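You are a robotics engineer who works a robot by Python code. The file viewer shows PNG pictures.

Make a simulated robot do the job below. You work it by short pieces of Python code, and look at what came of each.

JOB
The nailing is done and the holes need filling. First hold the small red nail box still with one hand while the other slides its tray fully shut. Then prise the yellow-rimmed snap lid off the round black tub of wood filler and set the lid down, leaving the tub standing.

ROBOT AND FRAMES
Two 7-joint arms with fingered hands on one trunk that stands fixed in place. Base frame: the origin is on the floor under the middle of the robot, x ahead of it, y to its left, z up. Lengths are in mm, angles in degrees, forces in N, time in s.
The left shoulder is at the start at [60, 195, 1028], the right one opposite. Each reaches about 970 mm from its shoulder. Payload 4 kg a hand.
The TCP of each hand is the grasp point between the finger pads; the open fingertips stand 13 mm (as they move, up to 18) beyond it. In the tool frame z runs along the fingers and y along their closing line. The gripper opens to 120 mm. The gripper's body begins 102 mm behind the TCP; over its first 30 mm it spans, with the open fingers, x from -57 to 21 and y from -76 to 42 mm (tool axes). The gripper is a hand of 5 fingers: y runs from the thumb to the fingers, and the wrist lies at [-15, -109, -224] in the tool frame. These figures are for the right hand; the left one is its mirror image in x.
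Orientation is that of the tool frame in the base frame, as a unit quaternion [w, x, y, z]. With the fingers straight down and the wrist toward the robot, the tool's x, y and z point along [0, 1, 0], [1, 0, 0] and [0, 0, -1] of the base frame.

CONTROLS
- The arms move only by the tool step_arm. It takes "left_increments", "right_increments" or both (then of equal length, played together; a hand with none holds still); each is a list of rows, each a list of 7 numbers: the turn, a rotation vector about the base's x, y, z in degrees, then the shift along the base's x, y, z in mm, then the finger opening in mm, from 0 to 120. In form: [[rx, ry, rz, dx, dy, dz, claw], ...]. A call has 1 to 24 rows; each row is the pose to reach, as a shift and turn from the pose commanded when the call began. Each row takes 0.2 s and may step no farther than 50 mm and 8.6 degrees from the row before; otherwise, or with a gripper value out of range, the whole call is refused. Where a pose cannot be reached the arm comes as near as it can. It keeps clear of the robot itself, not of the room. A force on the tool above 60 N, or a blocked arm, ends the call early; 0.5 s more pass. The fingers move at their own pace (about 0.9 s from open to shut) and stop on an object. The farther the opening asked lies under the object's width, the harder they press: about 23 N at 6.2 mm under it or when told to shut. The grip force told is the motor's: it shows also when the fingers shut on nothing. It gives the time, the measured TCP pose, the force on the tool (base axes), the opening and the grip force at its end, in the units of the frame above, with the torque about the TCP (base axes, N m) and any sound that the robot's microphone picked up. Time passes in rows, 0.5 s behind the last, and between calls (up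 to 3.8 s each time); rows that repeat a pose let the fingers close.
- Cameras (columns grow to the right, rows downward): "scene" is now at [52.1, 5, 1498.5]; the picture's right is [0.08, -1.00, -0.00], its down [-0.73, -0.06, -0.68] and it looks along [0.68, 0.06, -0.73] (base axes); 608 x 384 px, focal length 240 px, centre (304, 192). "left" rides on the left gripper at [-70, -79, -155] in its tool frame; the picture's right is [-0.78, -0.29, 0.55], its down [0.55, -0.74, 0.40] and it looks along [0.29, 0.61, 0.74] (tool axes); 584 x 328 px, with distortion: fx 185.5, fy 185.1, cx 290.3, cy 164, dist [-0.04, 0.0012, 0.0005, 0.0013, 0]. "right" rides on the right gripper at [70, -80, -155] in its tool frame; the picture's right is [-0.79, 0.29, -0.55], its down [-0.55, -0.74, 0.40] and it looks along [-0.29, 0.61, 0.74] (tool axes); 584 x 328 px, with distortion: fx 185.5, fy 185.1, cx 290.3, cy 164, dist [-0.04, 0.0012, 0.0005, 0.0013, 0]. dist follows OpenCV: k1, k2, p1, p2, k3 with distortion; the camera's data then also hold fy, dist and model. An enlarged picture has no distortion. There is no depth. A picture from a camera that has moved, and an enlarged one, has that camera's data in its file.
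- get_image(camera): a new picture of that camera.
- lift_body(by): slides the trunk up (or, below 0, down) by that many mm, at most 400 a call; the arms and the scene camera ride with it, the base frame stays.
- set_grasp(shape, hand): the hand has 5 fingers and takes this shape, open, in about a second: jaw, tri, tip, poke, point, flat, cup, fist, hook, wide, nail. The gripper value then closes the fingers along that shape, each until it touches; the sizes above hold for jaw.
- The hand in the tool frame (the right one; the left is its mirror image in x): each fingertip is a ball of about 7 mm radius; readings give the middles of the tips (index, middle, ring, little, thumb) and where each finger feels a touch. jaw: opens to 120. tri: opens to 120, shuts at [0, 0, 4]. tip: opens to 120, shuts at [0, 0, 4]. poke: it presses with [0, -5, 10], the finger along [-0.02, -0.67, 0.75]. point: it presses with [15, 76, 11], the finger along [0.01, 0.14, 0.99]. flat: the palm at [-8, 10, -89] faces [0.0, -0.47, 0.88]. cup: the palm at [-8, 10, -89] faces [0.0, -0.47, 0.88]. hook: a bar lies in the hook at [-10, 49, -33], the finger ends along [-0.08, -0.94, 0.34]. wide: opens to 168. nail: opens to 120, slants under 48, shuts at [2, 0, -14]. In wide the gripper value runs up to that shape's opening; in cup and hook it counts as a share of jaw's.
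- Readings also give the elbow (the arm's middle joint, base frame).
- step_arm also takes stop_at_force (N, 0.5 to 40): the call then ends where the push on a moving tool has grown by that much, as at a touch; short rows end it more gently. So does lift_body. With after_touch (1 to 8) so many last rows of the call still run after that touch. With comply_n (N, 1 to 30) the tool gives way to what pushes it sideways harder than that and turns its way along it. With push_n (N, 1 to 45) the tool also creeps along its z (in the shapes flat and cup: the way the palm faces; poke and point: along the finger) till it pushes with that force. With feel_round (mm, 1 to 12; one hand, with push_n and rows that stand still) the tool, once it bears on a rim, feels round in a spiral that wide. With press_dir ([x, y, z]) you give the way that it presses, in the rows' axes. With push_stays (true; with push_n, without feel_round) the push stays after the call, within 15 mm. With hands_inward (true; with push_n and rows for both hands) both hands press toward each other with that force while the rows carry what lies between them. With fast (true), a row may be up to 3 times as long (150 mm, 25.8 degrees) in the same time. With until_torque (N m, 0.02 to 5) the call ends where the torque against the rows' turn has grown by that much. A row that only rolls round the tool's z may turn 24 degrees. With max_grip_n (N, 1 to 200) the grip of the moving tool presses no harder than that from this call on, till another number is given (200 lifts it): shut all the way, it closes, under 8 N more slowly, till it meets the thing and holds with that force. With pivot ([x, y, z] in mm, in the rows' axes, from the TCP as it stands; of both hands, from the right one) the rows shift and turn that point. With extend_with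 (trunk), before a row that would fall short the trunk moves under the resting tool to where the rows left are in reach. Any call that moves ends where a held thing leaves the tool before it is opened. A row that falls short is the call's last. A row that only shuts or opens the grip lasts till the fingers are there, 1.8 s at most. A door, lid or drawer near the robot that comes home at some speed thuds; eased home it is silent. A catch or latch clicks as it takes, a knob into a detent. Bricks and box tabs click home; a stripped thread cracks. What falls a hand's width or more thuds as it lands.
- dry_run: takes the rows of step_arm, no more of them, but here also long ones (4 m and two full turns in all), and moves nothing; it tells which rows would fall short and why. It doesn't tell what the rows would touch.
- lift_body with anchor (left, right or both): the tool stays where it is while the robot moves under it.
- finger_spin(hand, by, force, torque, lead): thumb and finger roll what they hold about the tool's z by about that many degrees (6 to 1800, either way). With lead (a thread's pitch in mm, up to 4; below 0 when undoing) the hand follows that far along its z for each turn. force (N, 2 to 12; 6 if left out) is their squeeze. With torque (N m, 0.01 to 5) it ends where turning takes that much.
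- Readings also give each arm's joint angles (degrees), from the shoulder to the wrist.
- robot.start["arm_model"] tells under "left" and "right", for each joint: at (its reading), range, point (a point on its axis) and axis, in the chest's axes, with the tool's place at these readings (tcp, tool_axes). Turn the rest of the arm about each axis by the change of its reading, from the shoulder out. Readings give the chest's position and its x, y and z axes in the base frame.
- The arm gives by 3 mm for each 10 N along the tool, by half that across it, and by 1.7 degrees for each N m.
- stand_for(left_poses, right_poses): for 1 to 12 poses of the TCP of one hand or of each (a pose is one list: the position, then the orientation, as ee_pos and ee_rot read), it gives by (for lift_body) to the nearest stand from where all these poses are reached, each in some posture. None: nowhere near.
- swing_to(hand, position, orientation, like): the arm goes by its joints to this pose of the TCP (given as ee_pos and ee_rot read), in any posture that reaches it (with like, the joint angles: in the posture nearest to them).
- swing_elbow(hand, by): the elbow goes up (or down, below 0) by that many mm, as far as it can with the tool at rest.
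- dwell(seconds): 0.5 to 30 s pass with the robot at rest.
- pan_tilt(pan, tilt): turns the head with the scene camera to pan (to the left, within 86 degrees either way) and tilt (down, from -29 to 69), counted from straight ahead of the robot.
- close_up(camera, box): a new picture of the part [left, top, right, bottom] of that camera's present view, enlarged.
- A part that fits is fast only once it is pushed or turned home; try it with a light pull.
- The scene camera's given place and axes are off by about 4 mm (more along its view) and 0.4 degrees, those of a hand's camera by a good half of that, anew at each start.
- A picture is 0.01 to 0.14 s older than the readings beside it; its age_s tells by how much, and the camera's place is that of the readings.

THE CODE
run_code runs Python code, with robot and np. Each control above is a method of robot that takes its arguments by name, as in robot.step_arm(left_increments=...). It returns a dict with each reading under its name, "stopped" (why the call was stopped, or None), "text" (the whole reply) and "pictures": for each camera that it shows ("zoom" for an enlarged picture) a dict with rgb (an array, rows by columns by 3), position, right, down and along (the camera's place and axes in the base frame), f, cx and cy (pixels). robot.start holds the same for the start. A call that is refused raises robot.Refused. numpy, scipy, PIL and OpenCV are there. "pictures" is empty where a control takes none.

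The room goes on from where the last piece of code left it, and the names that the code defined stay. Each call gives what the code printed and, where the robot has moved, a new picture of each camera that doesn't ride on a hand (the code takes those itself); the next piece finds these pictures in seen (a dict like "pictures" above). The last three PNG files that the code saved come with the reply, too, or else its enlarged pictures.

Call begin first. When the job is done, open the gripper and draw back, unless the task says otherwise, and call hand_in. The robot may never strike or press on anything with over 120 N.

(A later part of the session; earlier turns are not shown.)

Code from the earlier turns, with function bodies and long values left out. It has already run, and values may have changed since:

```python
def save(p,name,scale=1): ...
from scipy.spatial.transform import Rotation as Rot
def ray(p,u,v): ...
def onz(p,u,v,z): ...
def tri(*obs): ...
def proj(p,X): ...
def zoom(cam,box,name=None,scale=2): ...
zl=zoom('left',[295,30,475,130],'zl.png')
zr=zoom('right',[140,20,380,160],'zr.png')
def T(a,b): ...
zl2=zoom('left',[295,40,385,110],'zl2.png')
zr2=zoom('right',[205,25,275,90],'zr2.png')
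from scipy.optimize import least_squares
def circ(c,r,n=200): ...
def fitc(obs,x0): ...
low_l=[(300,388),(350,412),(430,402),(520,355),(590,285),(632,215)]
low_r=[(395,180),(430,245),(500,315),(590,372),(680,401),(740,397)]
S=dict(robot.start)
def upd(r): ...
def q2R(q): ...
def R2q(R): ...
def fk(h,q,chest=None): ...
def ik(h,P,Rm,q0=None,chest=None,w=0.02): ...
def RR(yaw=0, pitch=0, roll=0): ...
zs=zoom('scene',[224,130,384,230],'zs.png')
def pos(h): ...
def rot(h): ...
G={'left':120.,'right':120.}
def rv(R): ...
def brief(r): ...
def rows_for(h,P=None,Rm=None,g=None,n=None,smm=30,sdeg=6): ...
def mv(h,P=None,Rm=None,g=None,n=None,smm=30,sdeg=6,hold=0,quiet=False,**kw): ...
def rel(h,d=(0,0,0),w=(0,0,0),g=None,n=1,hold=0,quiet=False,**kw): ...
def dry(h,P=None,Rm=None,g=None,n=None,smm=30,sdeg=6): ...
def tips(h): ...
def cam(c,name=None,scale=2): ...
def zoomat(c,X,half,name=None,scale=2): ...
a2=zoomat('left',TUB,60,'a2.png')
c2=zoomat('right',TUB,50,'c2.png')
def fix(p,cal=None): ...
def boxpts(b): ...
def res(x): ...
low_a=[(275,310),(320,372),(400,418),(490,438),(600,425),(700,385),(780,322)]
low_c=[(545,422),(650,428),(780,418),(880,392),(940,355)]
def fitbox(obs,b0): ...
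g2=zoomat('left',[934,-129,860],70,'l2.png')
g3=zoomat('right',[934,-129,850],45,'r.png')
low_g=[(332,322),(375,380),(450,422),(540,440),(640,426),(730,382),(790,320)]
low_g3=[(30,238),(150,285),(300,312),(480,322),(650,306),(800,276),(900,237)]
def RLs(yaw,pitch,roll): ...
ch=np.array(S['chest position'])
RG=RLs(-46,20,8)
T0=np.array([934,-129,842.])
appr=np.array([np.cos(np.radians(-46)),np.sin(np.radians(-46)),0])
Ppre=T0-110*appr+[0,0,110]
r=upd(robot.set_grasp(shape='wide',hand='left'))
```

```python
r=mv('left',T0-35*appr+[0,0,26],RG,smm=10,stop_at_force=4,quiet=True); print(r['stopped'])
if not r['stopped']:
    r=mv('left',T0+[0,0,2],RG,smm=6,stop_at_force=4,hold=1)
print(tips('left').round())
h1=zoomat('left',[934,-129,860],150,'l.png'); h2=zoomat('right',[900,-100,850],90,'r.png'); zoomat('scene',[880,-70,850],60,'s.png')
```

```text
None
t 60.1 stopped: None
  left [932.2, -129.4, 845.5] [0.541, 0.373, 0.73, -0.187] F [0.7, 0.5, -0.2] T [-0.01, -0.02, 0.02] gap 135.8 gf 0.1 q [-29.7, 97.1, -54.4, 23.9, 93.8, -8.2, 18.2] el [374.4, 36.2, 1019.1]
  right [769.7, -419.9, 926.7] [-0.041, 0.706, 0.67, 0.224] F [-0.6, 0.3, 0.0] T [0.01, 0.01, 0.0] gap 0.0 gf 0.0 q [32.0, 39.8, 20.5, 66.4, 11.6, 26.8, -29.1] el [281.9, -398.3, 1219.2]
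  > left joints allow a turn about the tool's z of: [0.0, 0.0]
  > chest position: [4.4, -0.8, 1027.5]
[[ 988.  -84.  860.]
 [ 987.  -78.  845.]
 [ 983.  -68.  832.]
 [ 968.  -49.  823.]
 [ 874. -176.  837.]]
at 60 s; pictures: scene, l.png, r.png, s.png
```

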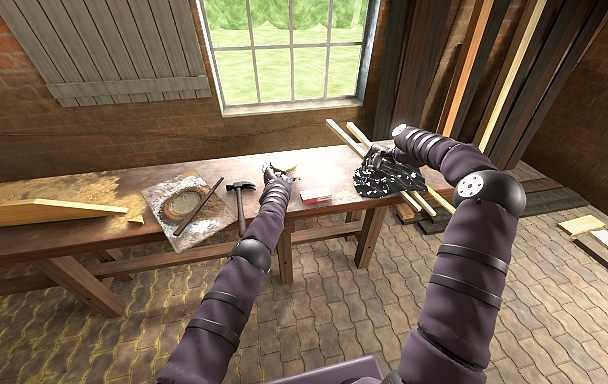

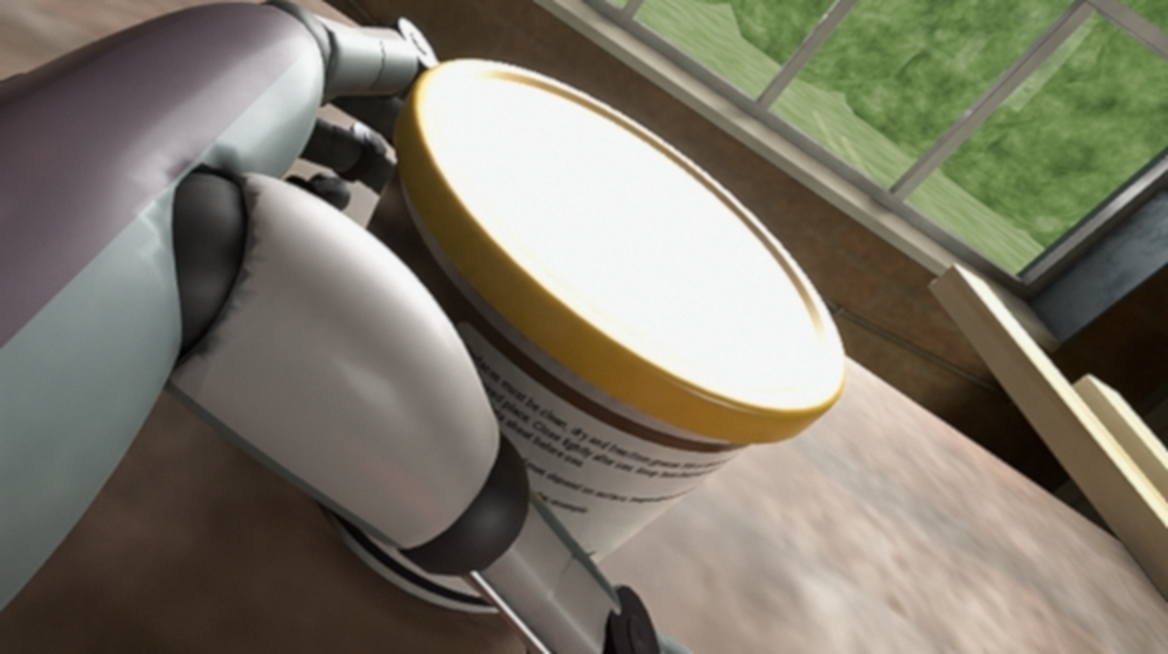

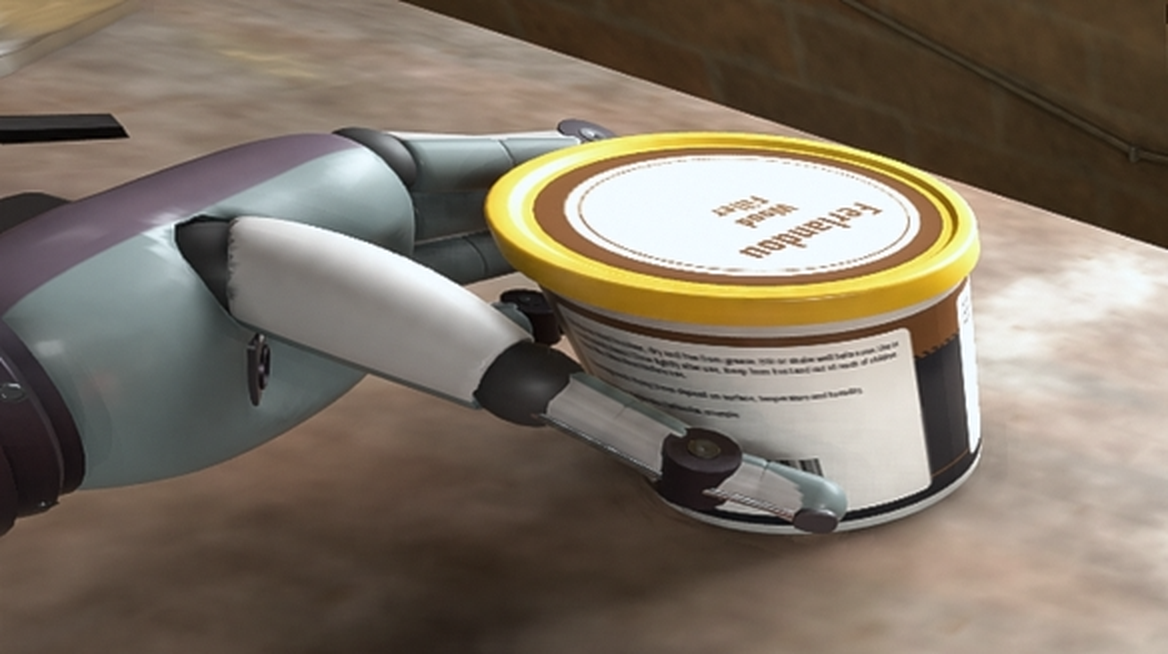

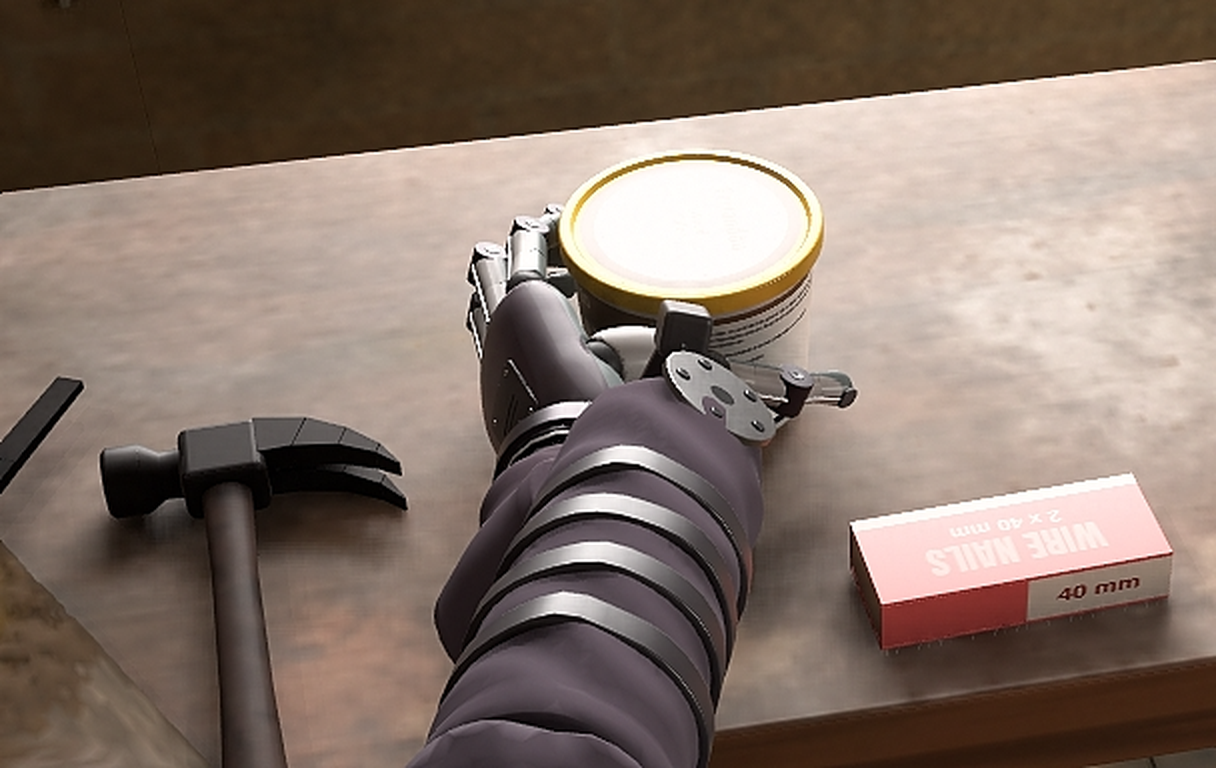

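```python
low_h1=[(398,160),(420,215),(480,290),(560,360),(650,415),(740,444),(800,438)]
low_h2=[(520,268),(580,297),(660,317),(750,325),(850,316),(930,297)]
print(fitc([(fix(h1),low_h1),(fix(h2),low_h2),(fix(g2),low_g)],[934,-129,880,57]))
mv('left',T0+2*appr+[0,0,0],RG,g=116,n=2,hold=2,quiet=True)
print(S['left_fingertips'],pos('left'))
rel('left',g=108,hold=2,quiet=True,max_grip_n=8); print(S['left_finger_gap'],S['left_grasp_force'],S['left_ft_force'])
rel('left',g=85,hold=4)
print(tips('left').round())
```

```text
(array([ 936.1, -129.4,  881.1,   56.7]), array([ 1.4, -1.5, -4.9, -6.6, -6.8, -5.6, -2.7,  4.3,  4. ,  4.2,  4. ,
        1.4,  1. , -0.1, -0.2,  0.4,  1.9,  2.1,  1.9,  2. ]))
[[-6.0, 65.0, 5.3], [10.9, 64.5, 5.0], [27.5, 66.2, -0.5], [43.1, 66.8, -16.7], [-0.5, -65.0, 2.9]] [ 935.7 -128.7  840.2]
107.9 0.1 [1.6, 1.3, 0.3]
t 64.3 stopped: None
  left [936.2, -128.2, 840.2] [0.542, 0.371, 0.73, -0.19] F [3.2, -0.4, 0.2] T [-0.02, 0.03, 0.02] gap 103.7 gf 8.3 q [-26.2, 96.9, -48.2, 19.4, 99.3, -8.7, 5.9] el [385.8, 49.4, 1006.2]
  right [769.9, -419.7, 926.7] [-0.041, 0.706, 0.67, 0.224] F [0.2, 0.2, 0.3] T [0.02, 0.01, 0.04] gap 0.0 gf 0.1 q [32.0, 39.7, 20.6, 66.4, 11.6, 26.8, -29.1] el [281.9, -398.3, 1219.2]
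  > left_mean force: [1.84, 0.16, -0.06]
  > left_touch: [[-7.6, 55.2, 2.2], [10.0, 52.9, 3.8], [26.2, 50.9, -0.3], -, [-1.9, -44.6, -23.0]]
  > right_mean force: [-0.17, 0.07, 0.11]
  > left joints allow a turn about the tool's z of: [0.0, 0.0]
  > chest position: [4.8, -0.7, 1027.5]
[[ 985.  -95.  851.]
 [ 982.  -89.  836.]
 [ 975.  -82.  822.]
 [ 964.  -66.  813.]
 [ 897. -169.  831.]]
at 64 s; pictures: scene
```

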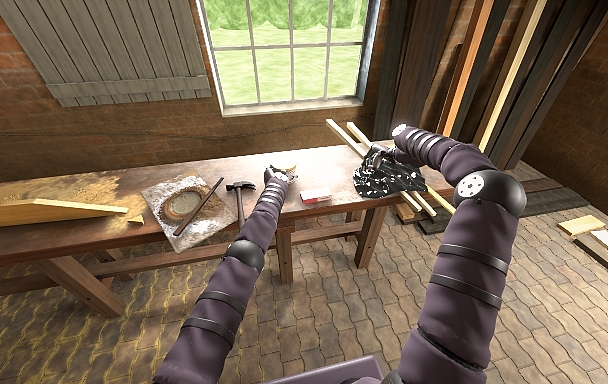

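```python
rel('left',g=80,hold=3,max_grip_n=200)
rel('left',[-2,0,5],n=3,hold=3)
h1=zoomat('left',[934,-129,860],150,'l.png'); h2=zoomat('right',[900,-100,850],90,'r.png')
```

```text
t 65.3 stopped: None
  left [935.9, -128.3, 840.2] [0.542, 0.371, 0.73, -0.189] F [3.3, 0.9, 0.0] T [-0.02, 0.08, 0.05] gap 101.3 gf 22.4 q [-26.3, 96.8, -48.1, 19.6, 99.4, -8.8, 5.8] el [381.5, 49.4, 1009.1]
  right [769.9, -419.7, 926.6] [-0.041, 0.706, 0.67, 0.224] F [-0.2, 0.8, 0.6] T [-0.01, 0.03, -0.04] gap 0.0 gf 0.0 q [32.0, 39.8, 20.6, 66.4, 11.6, 26.8, -29.1] el [281.9, -398.3, 1219.2]
  > left_mean force: [1.86, 0.89, 0.04]
  > left_touch: [[-7.1, 55.6, 2.2], [10.3, 52.3, 4.3], [26.4, 52.1, -0.2], -, [-1.0, -43.8, -22.8]]
  > right_mean force: [-0.38, 0.01, -0.1]
  > left joints allow a turn about the tool's z of: [0.0, 0.0]
  > chest position: [4.7, -0.7, 1027.5]
t 66.6 stopped: None
  left [936.0, -130.3, 842.4] [0.542, 0.369, 0.73, -0.192] F [0.6, -0.7, -9.0] T [-0.1, 0.05, 0.01] gap 100.6 gf 23.0 q [-27.7, 96.6, -50.4, 21.5, 97.1, -8.4, 10.8] el [378.4, 43.3, 1013.1]
  right [769.3, -420.1, 927.5] [-0.041, 0.706, 0.67, 0.224] F [-0.3, -0.5, -0.5] T [-0.02, 0.02, 0.02] gap 0.0 gf 0.1 q [32.0, 39.6, 20.6, 66.5, 11.6, 26.8, -29.1] el [277.5, -395.7, 1219.9]
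  > left_mean force: [0.57, -0.11, -7.41]
  > left_touch: [[-6.0, 54.8, 2.8], [11.3, 52.6, 4.1], [27.7, 50.6, 0.7], -, [0.4, -45.4, -23.2]]
  > right_mean force: [0.04, 0.09, -0.02]
  > left joints allow a turn about the tool's z of: [0.0, 0.0]
  > chest position: [3.8, -3.0, 1027.5]
at 67 s; pictures: scene, l.png, r.png
```

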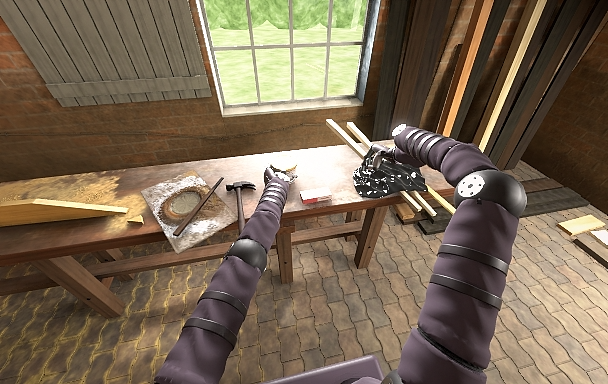

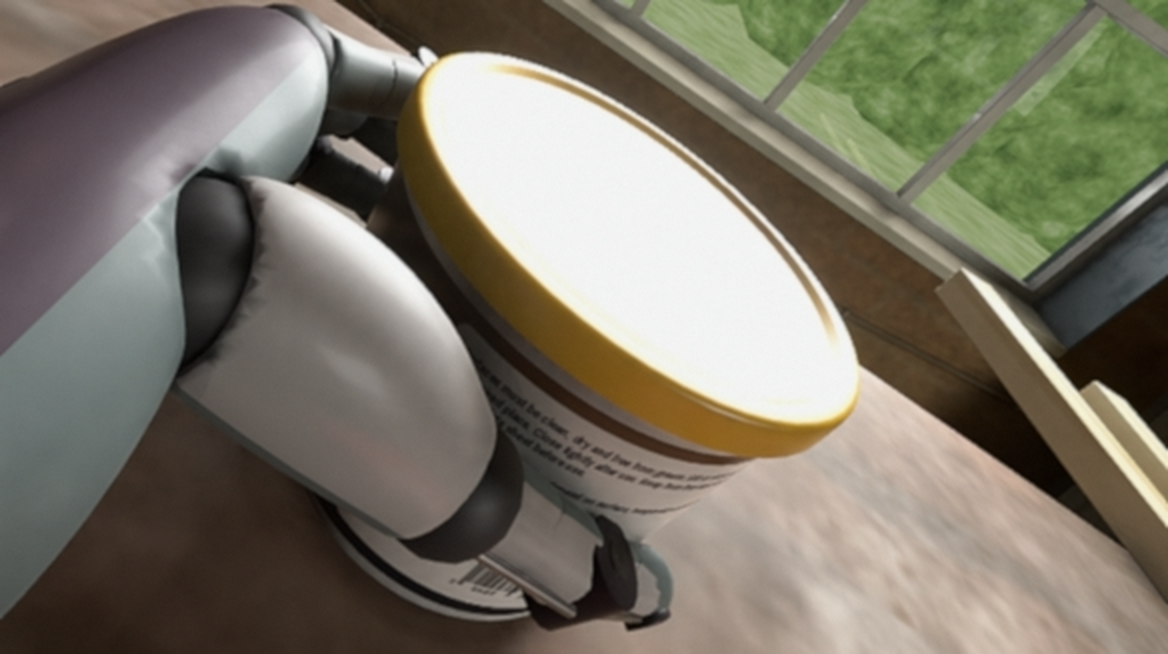

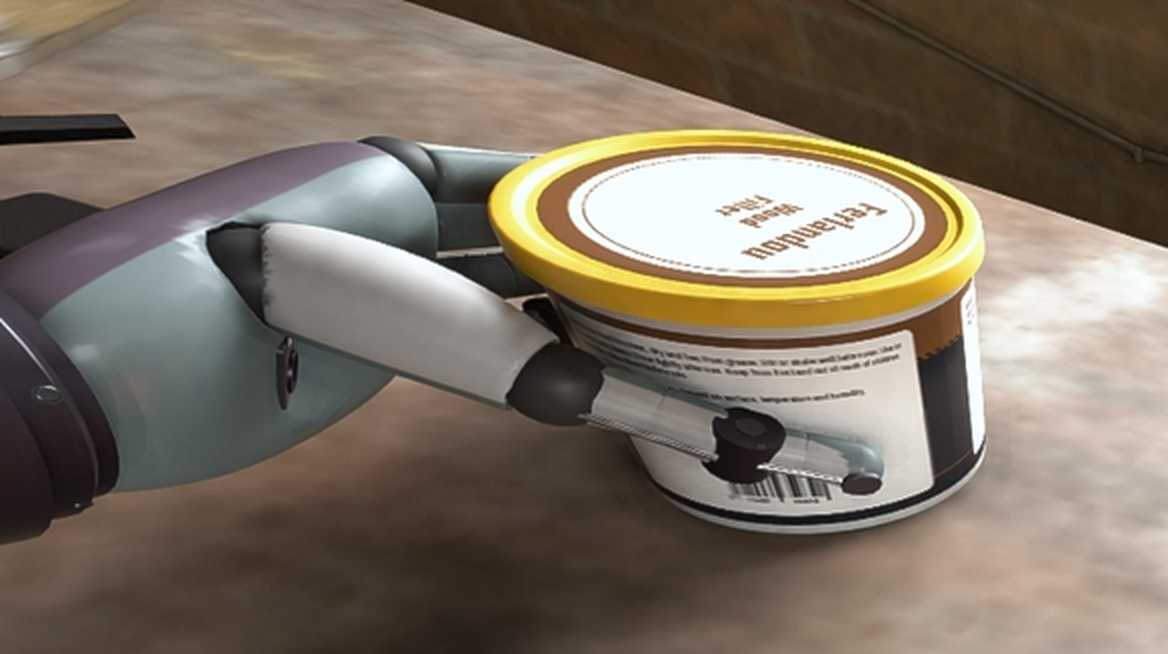

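```python
rel('left',[-3,1,4],n=2,hold=2)
rel('left',[-63,14,0],n=10,hold=2,stop_at_force=8)
h2=zoomat('right',[850,-100,850],110,'r.png'); zoomat('scene',[850,-70,850],60,'s.png')
```

```text
t 67.8 stopped: None
  left [933.4, -127.1, 852.8] [0.542, 0.37, 0.73, -0.192] F [1.4, 1.2, -2.5] T [-0.02, 0.06, -0.04] gap 99.6 gf 23.1 q [-30.9, 96.6, -55.9, 25.6, 91.7, -7.7, 22.4] el [375.3, 31.7, 1022.4]
  right [769.1, -419.9, 927.5] [-0.041, 0.706, 0.67, 0.224] F [0.4, -0.9, 0.1] T [-0.01, -0.01, 0.01] gap 0.0 gf 0.0 q [32.0, 39.7, 20.6, 66.5, 11.6, 26.8, -29.1] el [280.3, -397.8, 1217.5]
  > left_mean force: [-0.09, 1.05, -6.35]
  > left_touch: [[-6.6, 53.5, 4.9], [9.6, 50.7, 4.9], [26.9, 49.1, 2.2], -, [-1.1, -50.1, -0.1]]
  > right_mean force: [-0.06, 0.45, -0.5]
  > left joints allow a turn about the tool's z of: [0.0, 0.0]
  > chest position: [3.3, -2.8, 1027.7]
t 71.0 stopped: None
  left [867.5, -114.5, 852.3] [0.541, 0.367, 0.731, -0.193] F [3.6, -0.3, 2.2] T [-0.23, 0.24, 0.0] gap 100.2 gf 23.0 q [-46.8, 91.8, -51.9, 61.4, 36.0, -23.6, 81.5] el [322.1, -40.8, 1073.9]
  right [769.1, -419.9, 927.5] [-0.041, 0.706, 0.67, 0.224] F [0.0, -0.3, 0.2] T [-0.03, 0.01, 0.01] gap 0.0 gf 0.0 q [31.6, 39.6, 20.1, 66.2, 11.8, 27.1, -29.0] el [280.9, -394.5, 1218.6]
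  > left_mean force: [2.61, -0.75, 3.14]
  > left_touch: [[-7.3, 53.8, 3.8], [10.7, 52.8, 4.5], [25.4, 50.5, 1.9], -, [0.0, -49.9, -0.9]]
  > right_mean force: [0.3, -0.06, 0.01]
  > left joints allow a turn about the tool's z of: [100.0, -100.0]
  > chest position: [2.3, -2.0, 1025.2]
at 71 s; pictures: scene, r.png, s.png
```

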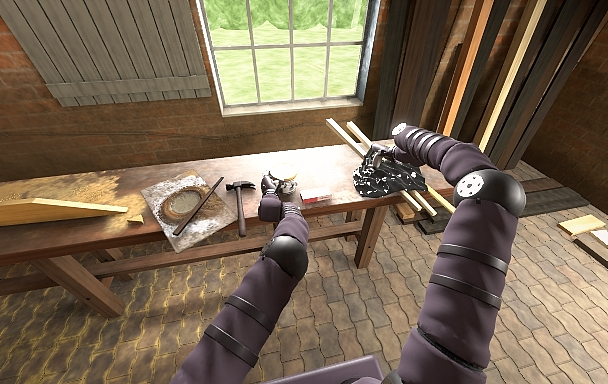

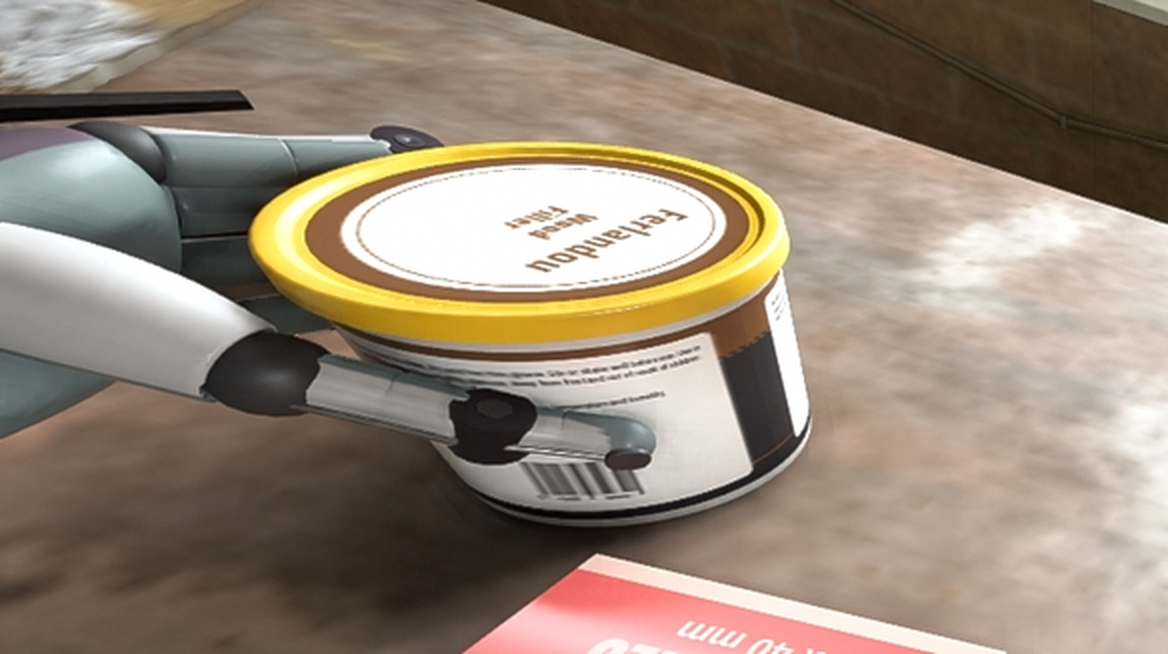

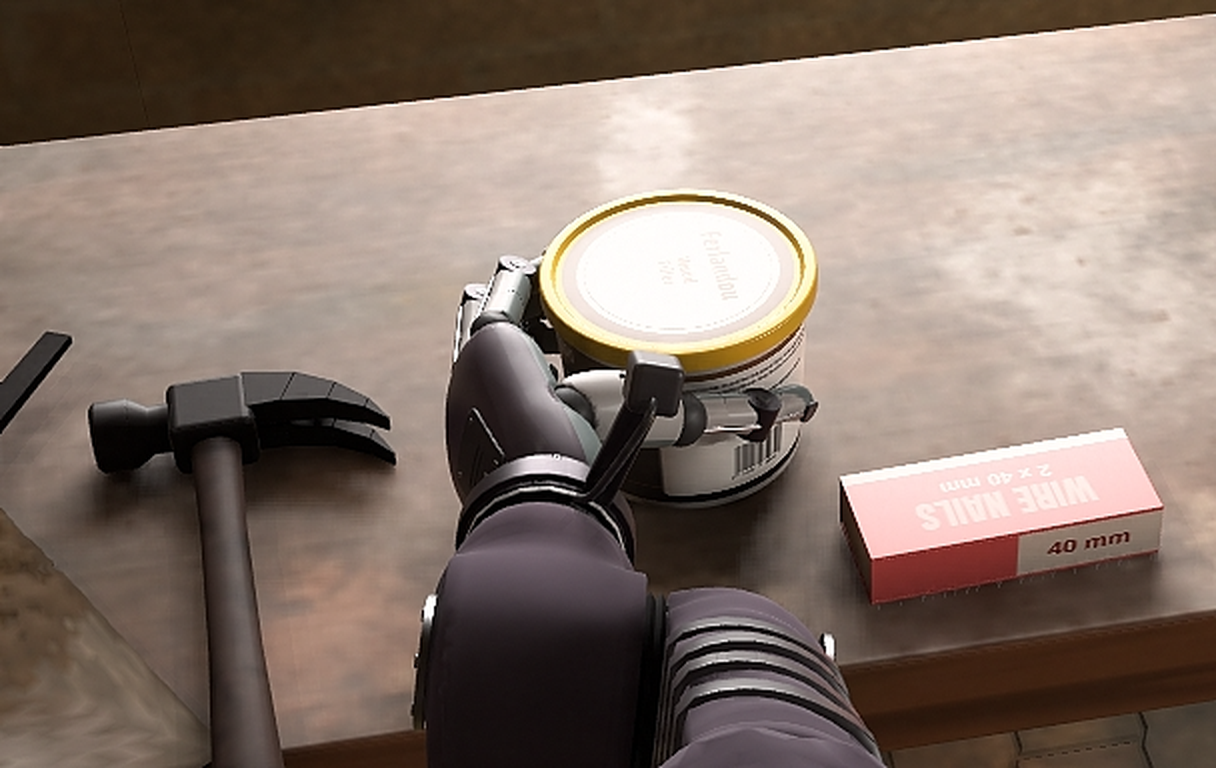

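```python
rel('left',[3,0,0],n=2,hold=2)
rel('left',g=106,hold=2,quiet=True)
rel('left',g=122,hold=2)
h1=zoomat('left',[868,-115,860],150,'l.png'); h2=zoomat('right',[860,-110,850],100,'r.png'); h3=zoomat('scene',[860,-110,850],40,'s.png')
```

```text
t 72.2 stopped: None
  left [868.4, -114.9, 852.5] [0.541, 0.367, 0.731, -0.194] F [-4.5, -0.4, 4.0] T [-0.2, 0.28, 0.01] gap 99.5 gf 22.9 q [-46.4, 91.8, -51.7, 60.9, 35.8, -23.4, 81.5] el [321.7, -37.8, 1071.0]
  right [769.3, -419.3, 927.1] [-0.041, 0.706, 0.67, 0.224] F [0.1, -0.5, 0.1] T [0.04, 0.01, 0.0] gap 0.0 gf 0.1 q [31.6, 39.7, 20.1, 66.0, 11.8, 27.1, -29.0] el [281.7, -395.2, 1218.4]
  > left_mean force: [-3.43, 0.06, 4.05]
  > left_touch: [[-6.9, 52.8, 3.9], [9.5, 50.8, 5.2], [24.8, 48.6, 2.5], -, [0.0, -51.5, -1.8]]
  > right_mean force: [0.48, 0.04, -0.11]
  > left joints allow a turn about the tool's z of: [100.0, -100.0]
  > chest position: [1.4, -1.7, 1024.8]
t 76.8 stopped: None
  left [868.7, -114.8, 852.2] [0.542, 0.371, 0.73, -0.188] F [-1.1, 0.0, -0.9] T [0.03, 0.02, 0.0] gap 120.7 gf 0.0 q [-46.6, 92.3, -52.4, 60.4, 37.1, -23.3, 80.5] el [322.6, -36.7, 1067.8]
  right [769.6, -419.5, 927.0] [-0.041, 0.706, 0.67, 0.224] F [0.0, 0.0, -0.2] T [-0.01, -0.05, 0.03] gap 0.0 gf 0.0 q [31.6, 39.6, 20.1, 66.2, 11.8, 27.1, -29.0] el [282.7, -395.1, 1218.3]
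  > left_mean force: [-0.32, 0.13, 0.07]
  > right_mean force: [-0.15, 0.25, 0.18]
  > left joints allow a turn about the tool's z of: [100.0, -100.0]
  > chest position: [2.0, -0.9, 1024.9]
at 77 s; pictures: scene, l.png, r.png, s.png
```

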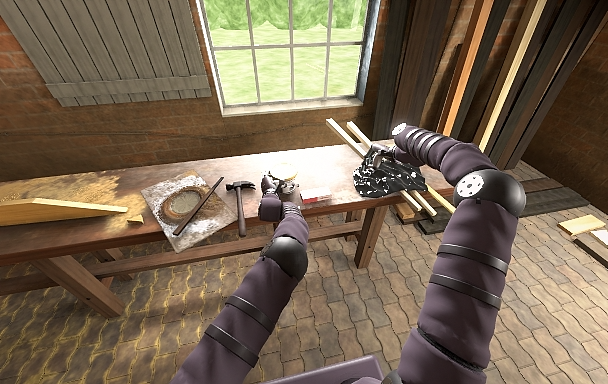

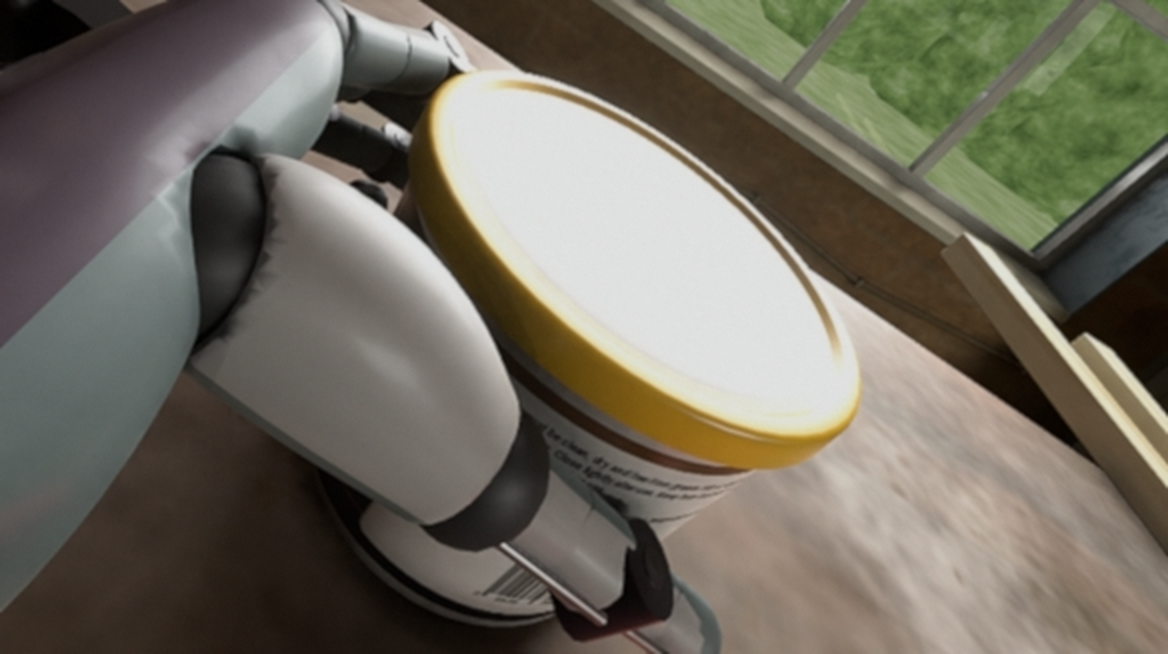

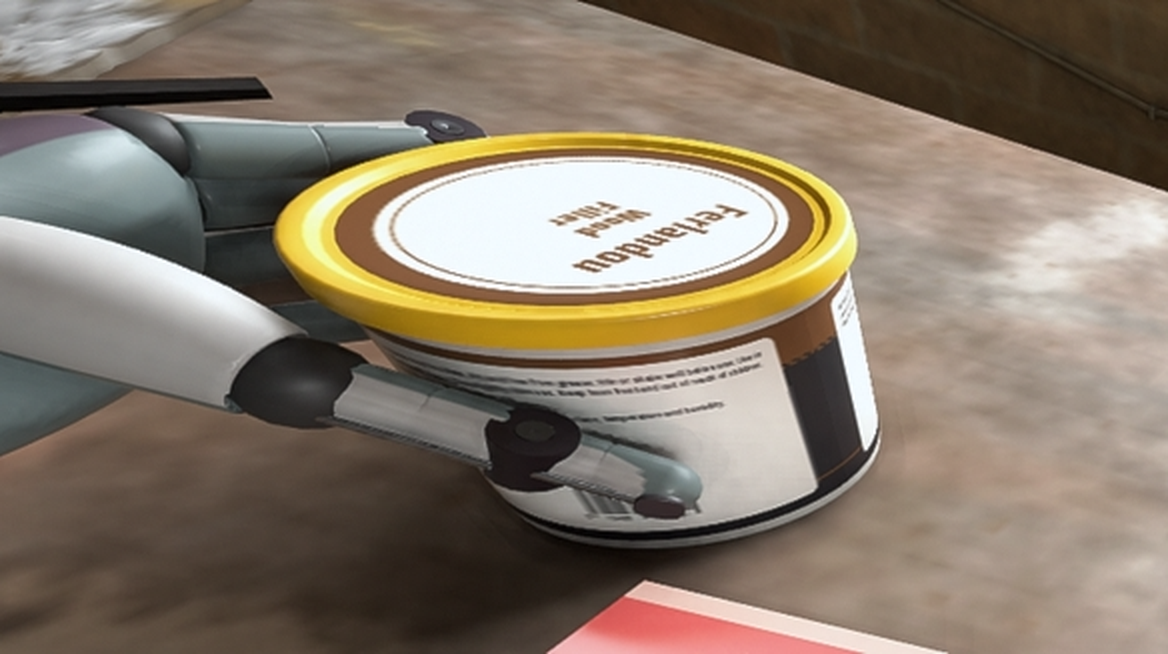

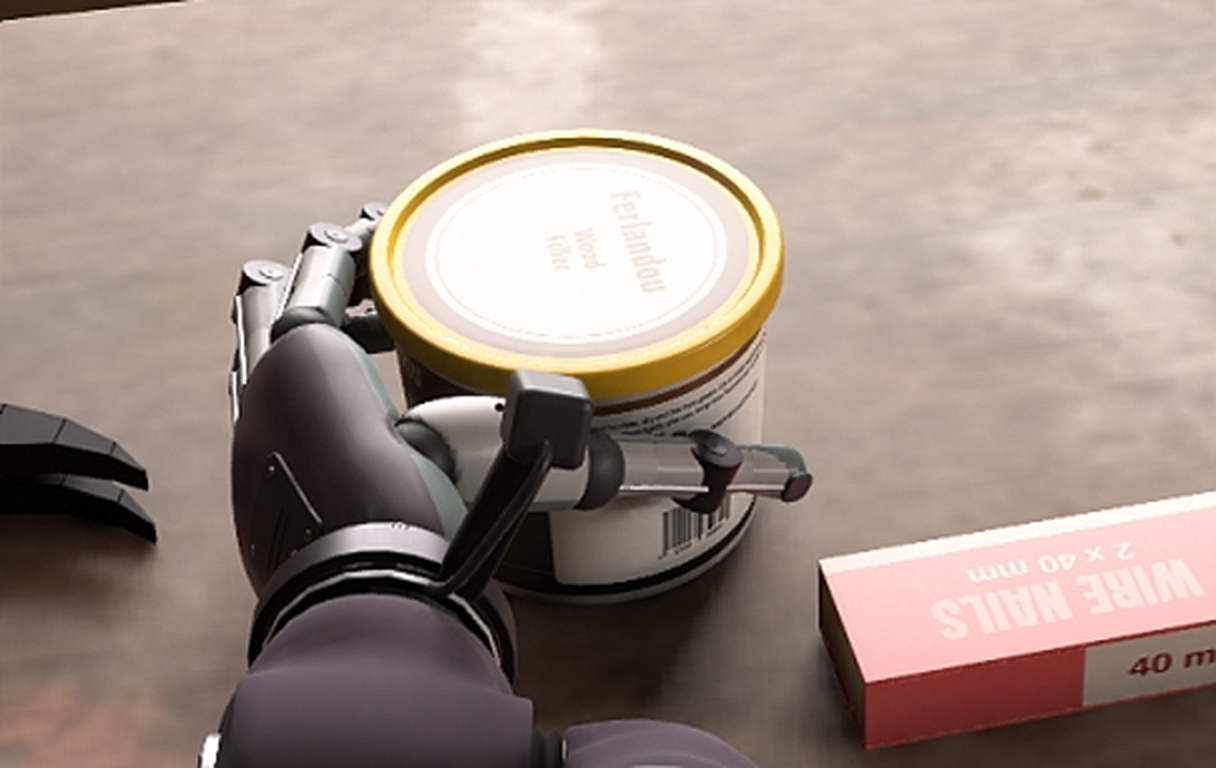

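```python
low_h2=[(325,305),(400,330),(500,345),(600,346),(700,332),(780,309),(830,285)]
low_h3=[(385,322),(420,358),(480,388),(620,398),(690,380),(750,342)]
low_h1=[(412,185),(440,255),(500,335),(580,400),(670,448),(750,469),(810,460)]
bot_h2=[(540,533),(600,546),(680,547),(760,532),(830,497),(870,462)]
print(fitc([(fix(h2),low_h2),(fix(h3),low_h3),(fix(h1),low_h1)],[870,-115,880,57]))
print(fitc([(fix(h2),low_h2),(fix(h3),low_h3)],[870,-115,880,57]))
def fitz(p,pts,z,r=None,x0=(870,-115)):
    X=np.array([onz(fix(p),a/2,b/2,z) for a,b in pts])
    s=least_squares(lambda x: np.hypot(X[:,0]-x[0],X[:,1]-x[1])-(x[2] if r is None else r),[*x0,55]); return s.x.round(1),s.fun.round(1)
print(fitz(h2,low_h2,880,56.5),fitz(h3,low_h3,880,56.5),fitz(h1,low_h1,880,56.5),fitz(h2,bot_h2,800,49))
```

```text
(array([ 870.3, -118.4,  880.3,   56.3]), array([ 4.4,  3. ,  2.5,  2.3,  0.8, -0.3, -0.2,  0.8,  0.6,  1.1,  2. ,
        2.6,  2.3, -0. , -2.3, -3.5, -5.1, -5.5, -4.3, -1.2]))
(array([ 866.8, -119.3,  882.3,   57.6]), array([ 0.8, -0. ,  0.3,  0.8,  0.1, -0.3,  0.2,  0.3, -0.4, -0.4, -0.4,
       -0.2, -0.7]))
(array([ 867.4, -117.2,   55. ]), array([ 1. , -0.4, -0.3,  0.1, -0.4, -0.2,  0.9])) (array([ 868.7, -119. ,   55. ]), array([ 0.8, -0.2, -0.4, -0.2,  0.3,  0.3])) (array([ 875.3, -117.5,   55. ]), array([ 1.2,  0.2,  0.2, -0.7, -1.1, -0.2,  1.9])) (array([ 865.3, -117.5,   55. ]), array([-0.1, -0.4,  0.3,  0.9, -0.8,  0. ]))
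at 77 s; pictures: none, as the robot has not moved
```

```python
T1=np.array([869,-118,846.])
mv('left',T1-2*appr,RG,g=116,n=3,hold=1,quiet=True)
rel('left',g=108,hold=1,quiet=True,max_grip_n=8)
rel('left',g=85,hold=3)
rel('left',g=60,hold=3,max_grip_n=200)
def line(r,h):
    m=r.get(h+'_mean force'); print(h,r[h+'_ee_pos'],'F',m or r[h+'_ft_force'],'T',r[h+'_ft_torque'],'gap',r[h+'_finger_gap'],'gf',r[h+'_grasp_force'],r.get(h+'_touch'),r['stopped'])
for i in range(4):
    r=rel('left',[0,0,-2],hold=2,quiet=True); line(r,'left')
```

```text
t 80.0 stopped: None
  left [871.2, -115.3, 842.5] [0.543, 0.37, 0.73, -0.188] F [-0.7, 0.5, -0.1] T [0.0, -0.02, 0.03] gap 105.6 gf 7.9 q [-46.0, 93.5, -52.6, 59.0, 38.5, -23.2, 79.6] el [325.4, -36.7, 1064.0]
  right [769.6, -419.2, 927.0] [-0.041, 0.706, 0.67, 0.224] F [0.4, -0.5, 1.0] T [-0.01, 0.01, -0.03] gap 0.0 gf 0.1 q [31.6, 39.6, 20.1, 66.2, 11.8, 27.1, -29.0] el [282.7, -395.1, 1218.3]
  > left_mean force: [-1.71, -0.6, 0.23]
  > left_touch: [[-6.8, 55.5, 4.2], [9.9, 51.8, 3.9], [25.6, 50.0, 1.6], -, [-1.6, -46.5, -19.2]]
  > right_mean force: [-0.12, -0.19, -0.29]
  > left joints allow a turn about the tool's z of: [100.0, -100.0]
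  > chest position: [1.9, -0.9, 1024.9]
t 81.7 stopped: None
  left [871.4, -115.1, 842.4] [0.543, 0.37, 0.73, -0.188] F [2.5, 1.5, -0.8] T [0.05, 0.04, 0.01] gap 101.2 gf 22.8 q [-46.1, 93.6, -52.8, 59.0, 38.9, -23.1, 79.4] el [327.3, -35.3, 1062.8]
  right [769.8, -419.2, 926.9] [-0.041, 0.706, 0.67, 0.224] F [-0.5, 0.8, 0.2] T [0.01, 0.0, 0.03] gap 0.0 gf 0.0 q [31.6, 39.6, 20.1, 66.2, 11.9, 27.1, -29.0] el [282.7, -395.1, 1218.3]
  > left_mean force: [-0.25, 0.2, 0.28]
  > left_touch: [[-6.7, 54.2, 4.1], [10.1, 52.4, 3.0], [26.1, 49.9, 1.2], -, [-2.1, -46.2, -19.6]]
  > right_mean force: [0.2, 0.0, 0.14]
  > left joints allow a turn about the tool's z of: [100.0, -100.0]
  > chest position: [2.2, -0.8, 1024.9]
left [871.3, -115.4, 842.4] F [0.66, 2.41, 2.46] T [0.01, 0.03, 0.05] gap 101.3 gf 22.8 [[-5.4, 55.2, 3.7], [10.3, 52.2, 4.0], [26.4, 50.4, 1.8], None, [-1.9, -47.6, -18.8]] None
left [871.5, -115.3, 842.3] F [-0.01, 3.21, 4.95] T [0.04, 0.07, 0.07] gap 101.2 gf 22.6 [[-6.4, 54.3, 3.8], [10.3, 51.9, 4.0], [26.6, 49.7, 1.3], None, [-1.9, -46.6, -19.0]] None
left [870.2, -115.6, 843.4] F [-1.49, 5.49, 8.27] T [0.01, 0.06, 0.03] gap 100.9 gf 23.0 [[-6.2, 54.7, 3.6], [9.9, 51.6, 4.8], [25.6, 49.3, 1.2], None, [-2.9, -46.9, -18.8]] None
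left [870.3, -115.5, 843.1] F [-2.02, 5.25, 11.06] T [0.04, 0.12, 0.08] gap 100.8 gf 23.0 [[-6.7, 54.5, 4.2], [9.7, 51.0, 4.1], [26.4, 48.2, 1.5], None, [-2.2, -47.1, -19.1]] None
at 85 s; pictures: scene
```

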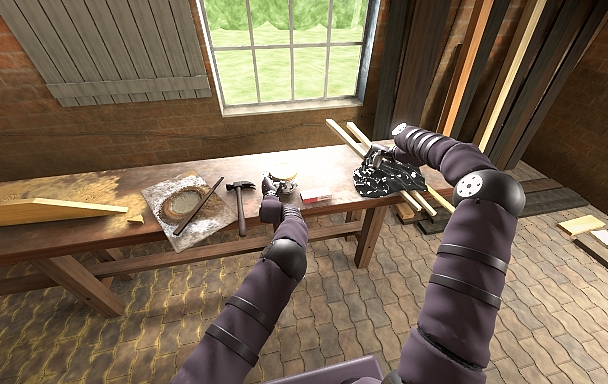

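```python
for i in range(3):
    r=rel('left',[0,-0.7,-2],hold=2,quiet=True); line(r,'left')
    if r['left_ee_pos'][2]<839.5: break
r=upd(robot.dwell(seconds=2)); line(r,'left')
```

```text
left [870.8, -115.0, 842.4] F [-1.81, 5.59, 12.01] T [0.05, 0.14, 0.07] gap 100.9 gf 23.2 [[-6.5, 54.0, 3.9], [9.0, 50.8, 4.2], [26.2, 49.6, 0.8], None, [-2.0, -46.7, -19.0]] None
left [871.1, -115.3, 841.2] F [-1.6, 6.75, 13.94] T [0.01, 0.13, 0.01] gap 100.9 gf 22.7 [[-7.3, 54.0, 4.3], [9.7, 51.8, 3.5], [25.9, 48.5, 0.8], None, [-1.9, -47.9, -18.6]] None
left [872.4, -117.1, 841.7] F [-1.13, 7.13, 15.02] T [0.03, 0.09, -0.04] gap 100.9 gf 22.9 [[-7.1, 53.8, 3.9], [9.1, 50.7, 4.6], [26.1, 49.0, 1.6], None, [-2.6, -47.5, -18.8]] None
left [872.4, -117.1, 841.5] F [-1.62, 7.45, 15.29] T [-0.04, 0.15, 0.02] gap 101.9 gf 22.8 [[-7.7, 54.5, 4.0], [9.3, 51.2, 5.1], [24.1, 49.0, 1.1], None, [-3.7, -47.1, -19.1]] None
at 89 s; pictures: scene
```

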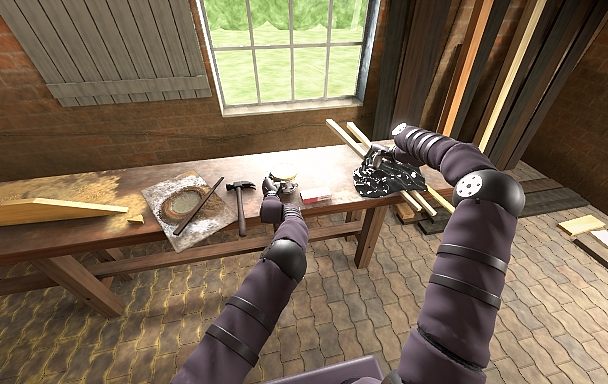

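```python
r=rel('left',[0,3.5,7],n=3,hold=2,quiet=True); line(r,'left')
r=upd(robot.set_grasp(shape='wide',hand='right')); G['right']=135.
RLID=RR(-25,1.5,12)
def lidpose(c,z,Rm,xc=-4):
    P=np.array([c[0],c[1],0.])-Rm@np.array([xc,0,3.5]); P[2]=z; return P
PL=lidpose((869,-118),887,RLID); print(PL)
dry('right',PL+[0,0,70],RLID)
dry('right',PL,RLID)
```

```text
left [871.9, -116.6, 842.6] F [3.26, 0.23, 7.28] T [-0.08, 0.11, 0.08] gap 102.0 gf 23.2 [[-7.5, 53.4, 4.1], [10.0, 51.1, 4.8], [25.2, 49.9, 1.6], None, [-1.5, -49.2, -1.8]] None
[ 870.26306677 -115.0745548   887.        ]
every row is in reach
right fingertips at the last pose, as now bent (base frame): [[950.0, -152.0, 970.0], [940.0, -163.0, 967.0], [936.0, -180.0, 969.0], [925.0, -200.0, 979.0], [790.0, -81.0, 967.0]]
every row is in reach
right fingertips at the last pose, as now bent (base frame): [[952.0, -151.0, 901.0], [941.0, -164.0, 897.0], [937.0, -180.0, 900.0], [925.0, -200.0, 909.0], [788.0, -80.0, 898.0]]
at 91 s; pictures: scene
```

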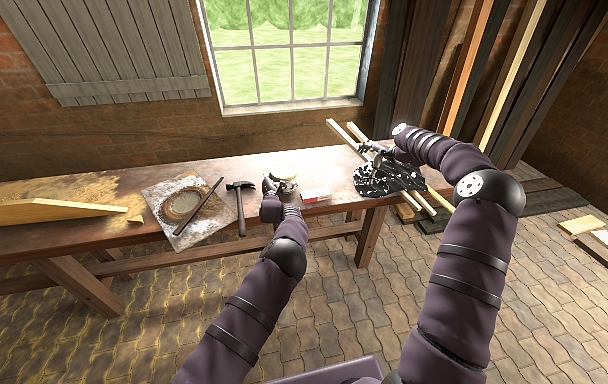

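```python
mv('right',[850,-260,965],RLID,g=135,quiet=True)
k0=zoomat('right',[869,-118,870],130,None)
mv('right',PL+[0,0,60],RLID,smm=20)
print(tips('right').round())
k1=zoomat('left',[868,-115,900],170,'l.png'); k2=zoomat('right',[869,-118,880],130,'r.png'); save(k0,'r0.png',2)
```

```text
t 95.2 stopped: None
  left [871.5, -116.5, 842.6] [0.544, 0.371, 0.729, -0.189] F [3.8, -0.8, 5.8] T [0.01, 0.09, 0.07] gap 102.0 gf 23.4 q [-45.8, 93.6, -52.2, 58.7, 38.8, -23.5, 79.1] el [323.7, -38.9, 1062.9]
  right [868.3, -114.8, 945.2] [-0.046, 0.839, 0.534, 0.094] F [0.4, 0.4, -0.1] T [0.03, -0.06, -0.03] gap 134.8 gf 0.1 q [-24.2, 65.8, -29.0, 42.6, -11.8, 41.6, 47.8] el [373.6, -119.2, 1171.1]
  > left_touch: [[-7.0, 53.4, 4.1], [9.0, 50.6, 4.8], [25.9, 49.3, 1.6], -, [-0.9, -49.2, -0.7]]
  > right joints allow a turn about the tool's z of: [10.0, -60.0]
  > chest position: [1.7, -1.5, 1024.7]
[[ 938. -141.  948.]
 [ 930. -156.  944.]
 [ 926. -172.  946.]
 [ 913. -187.  957.]
 [ 801.  -84.  947.]]
at 95 s; pictures: scene, l.png, r.png, r0.png
```

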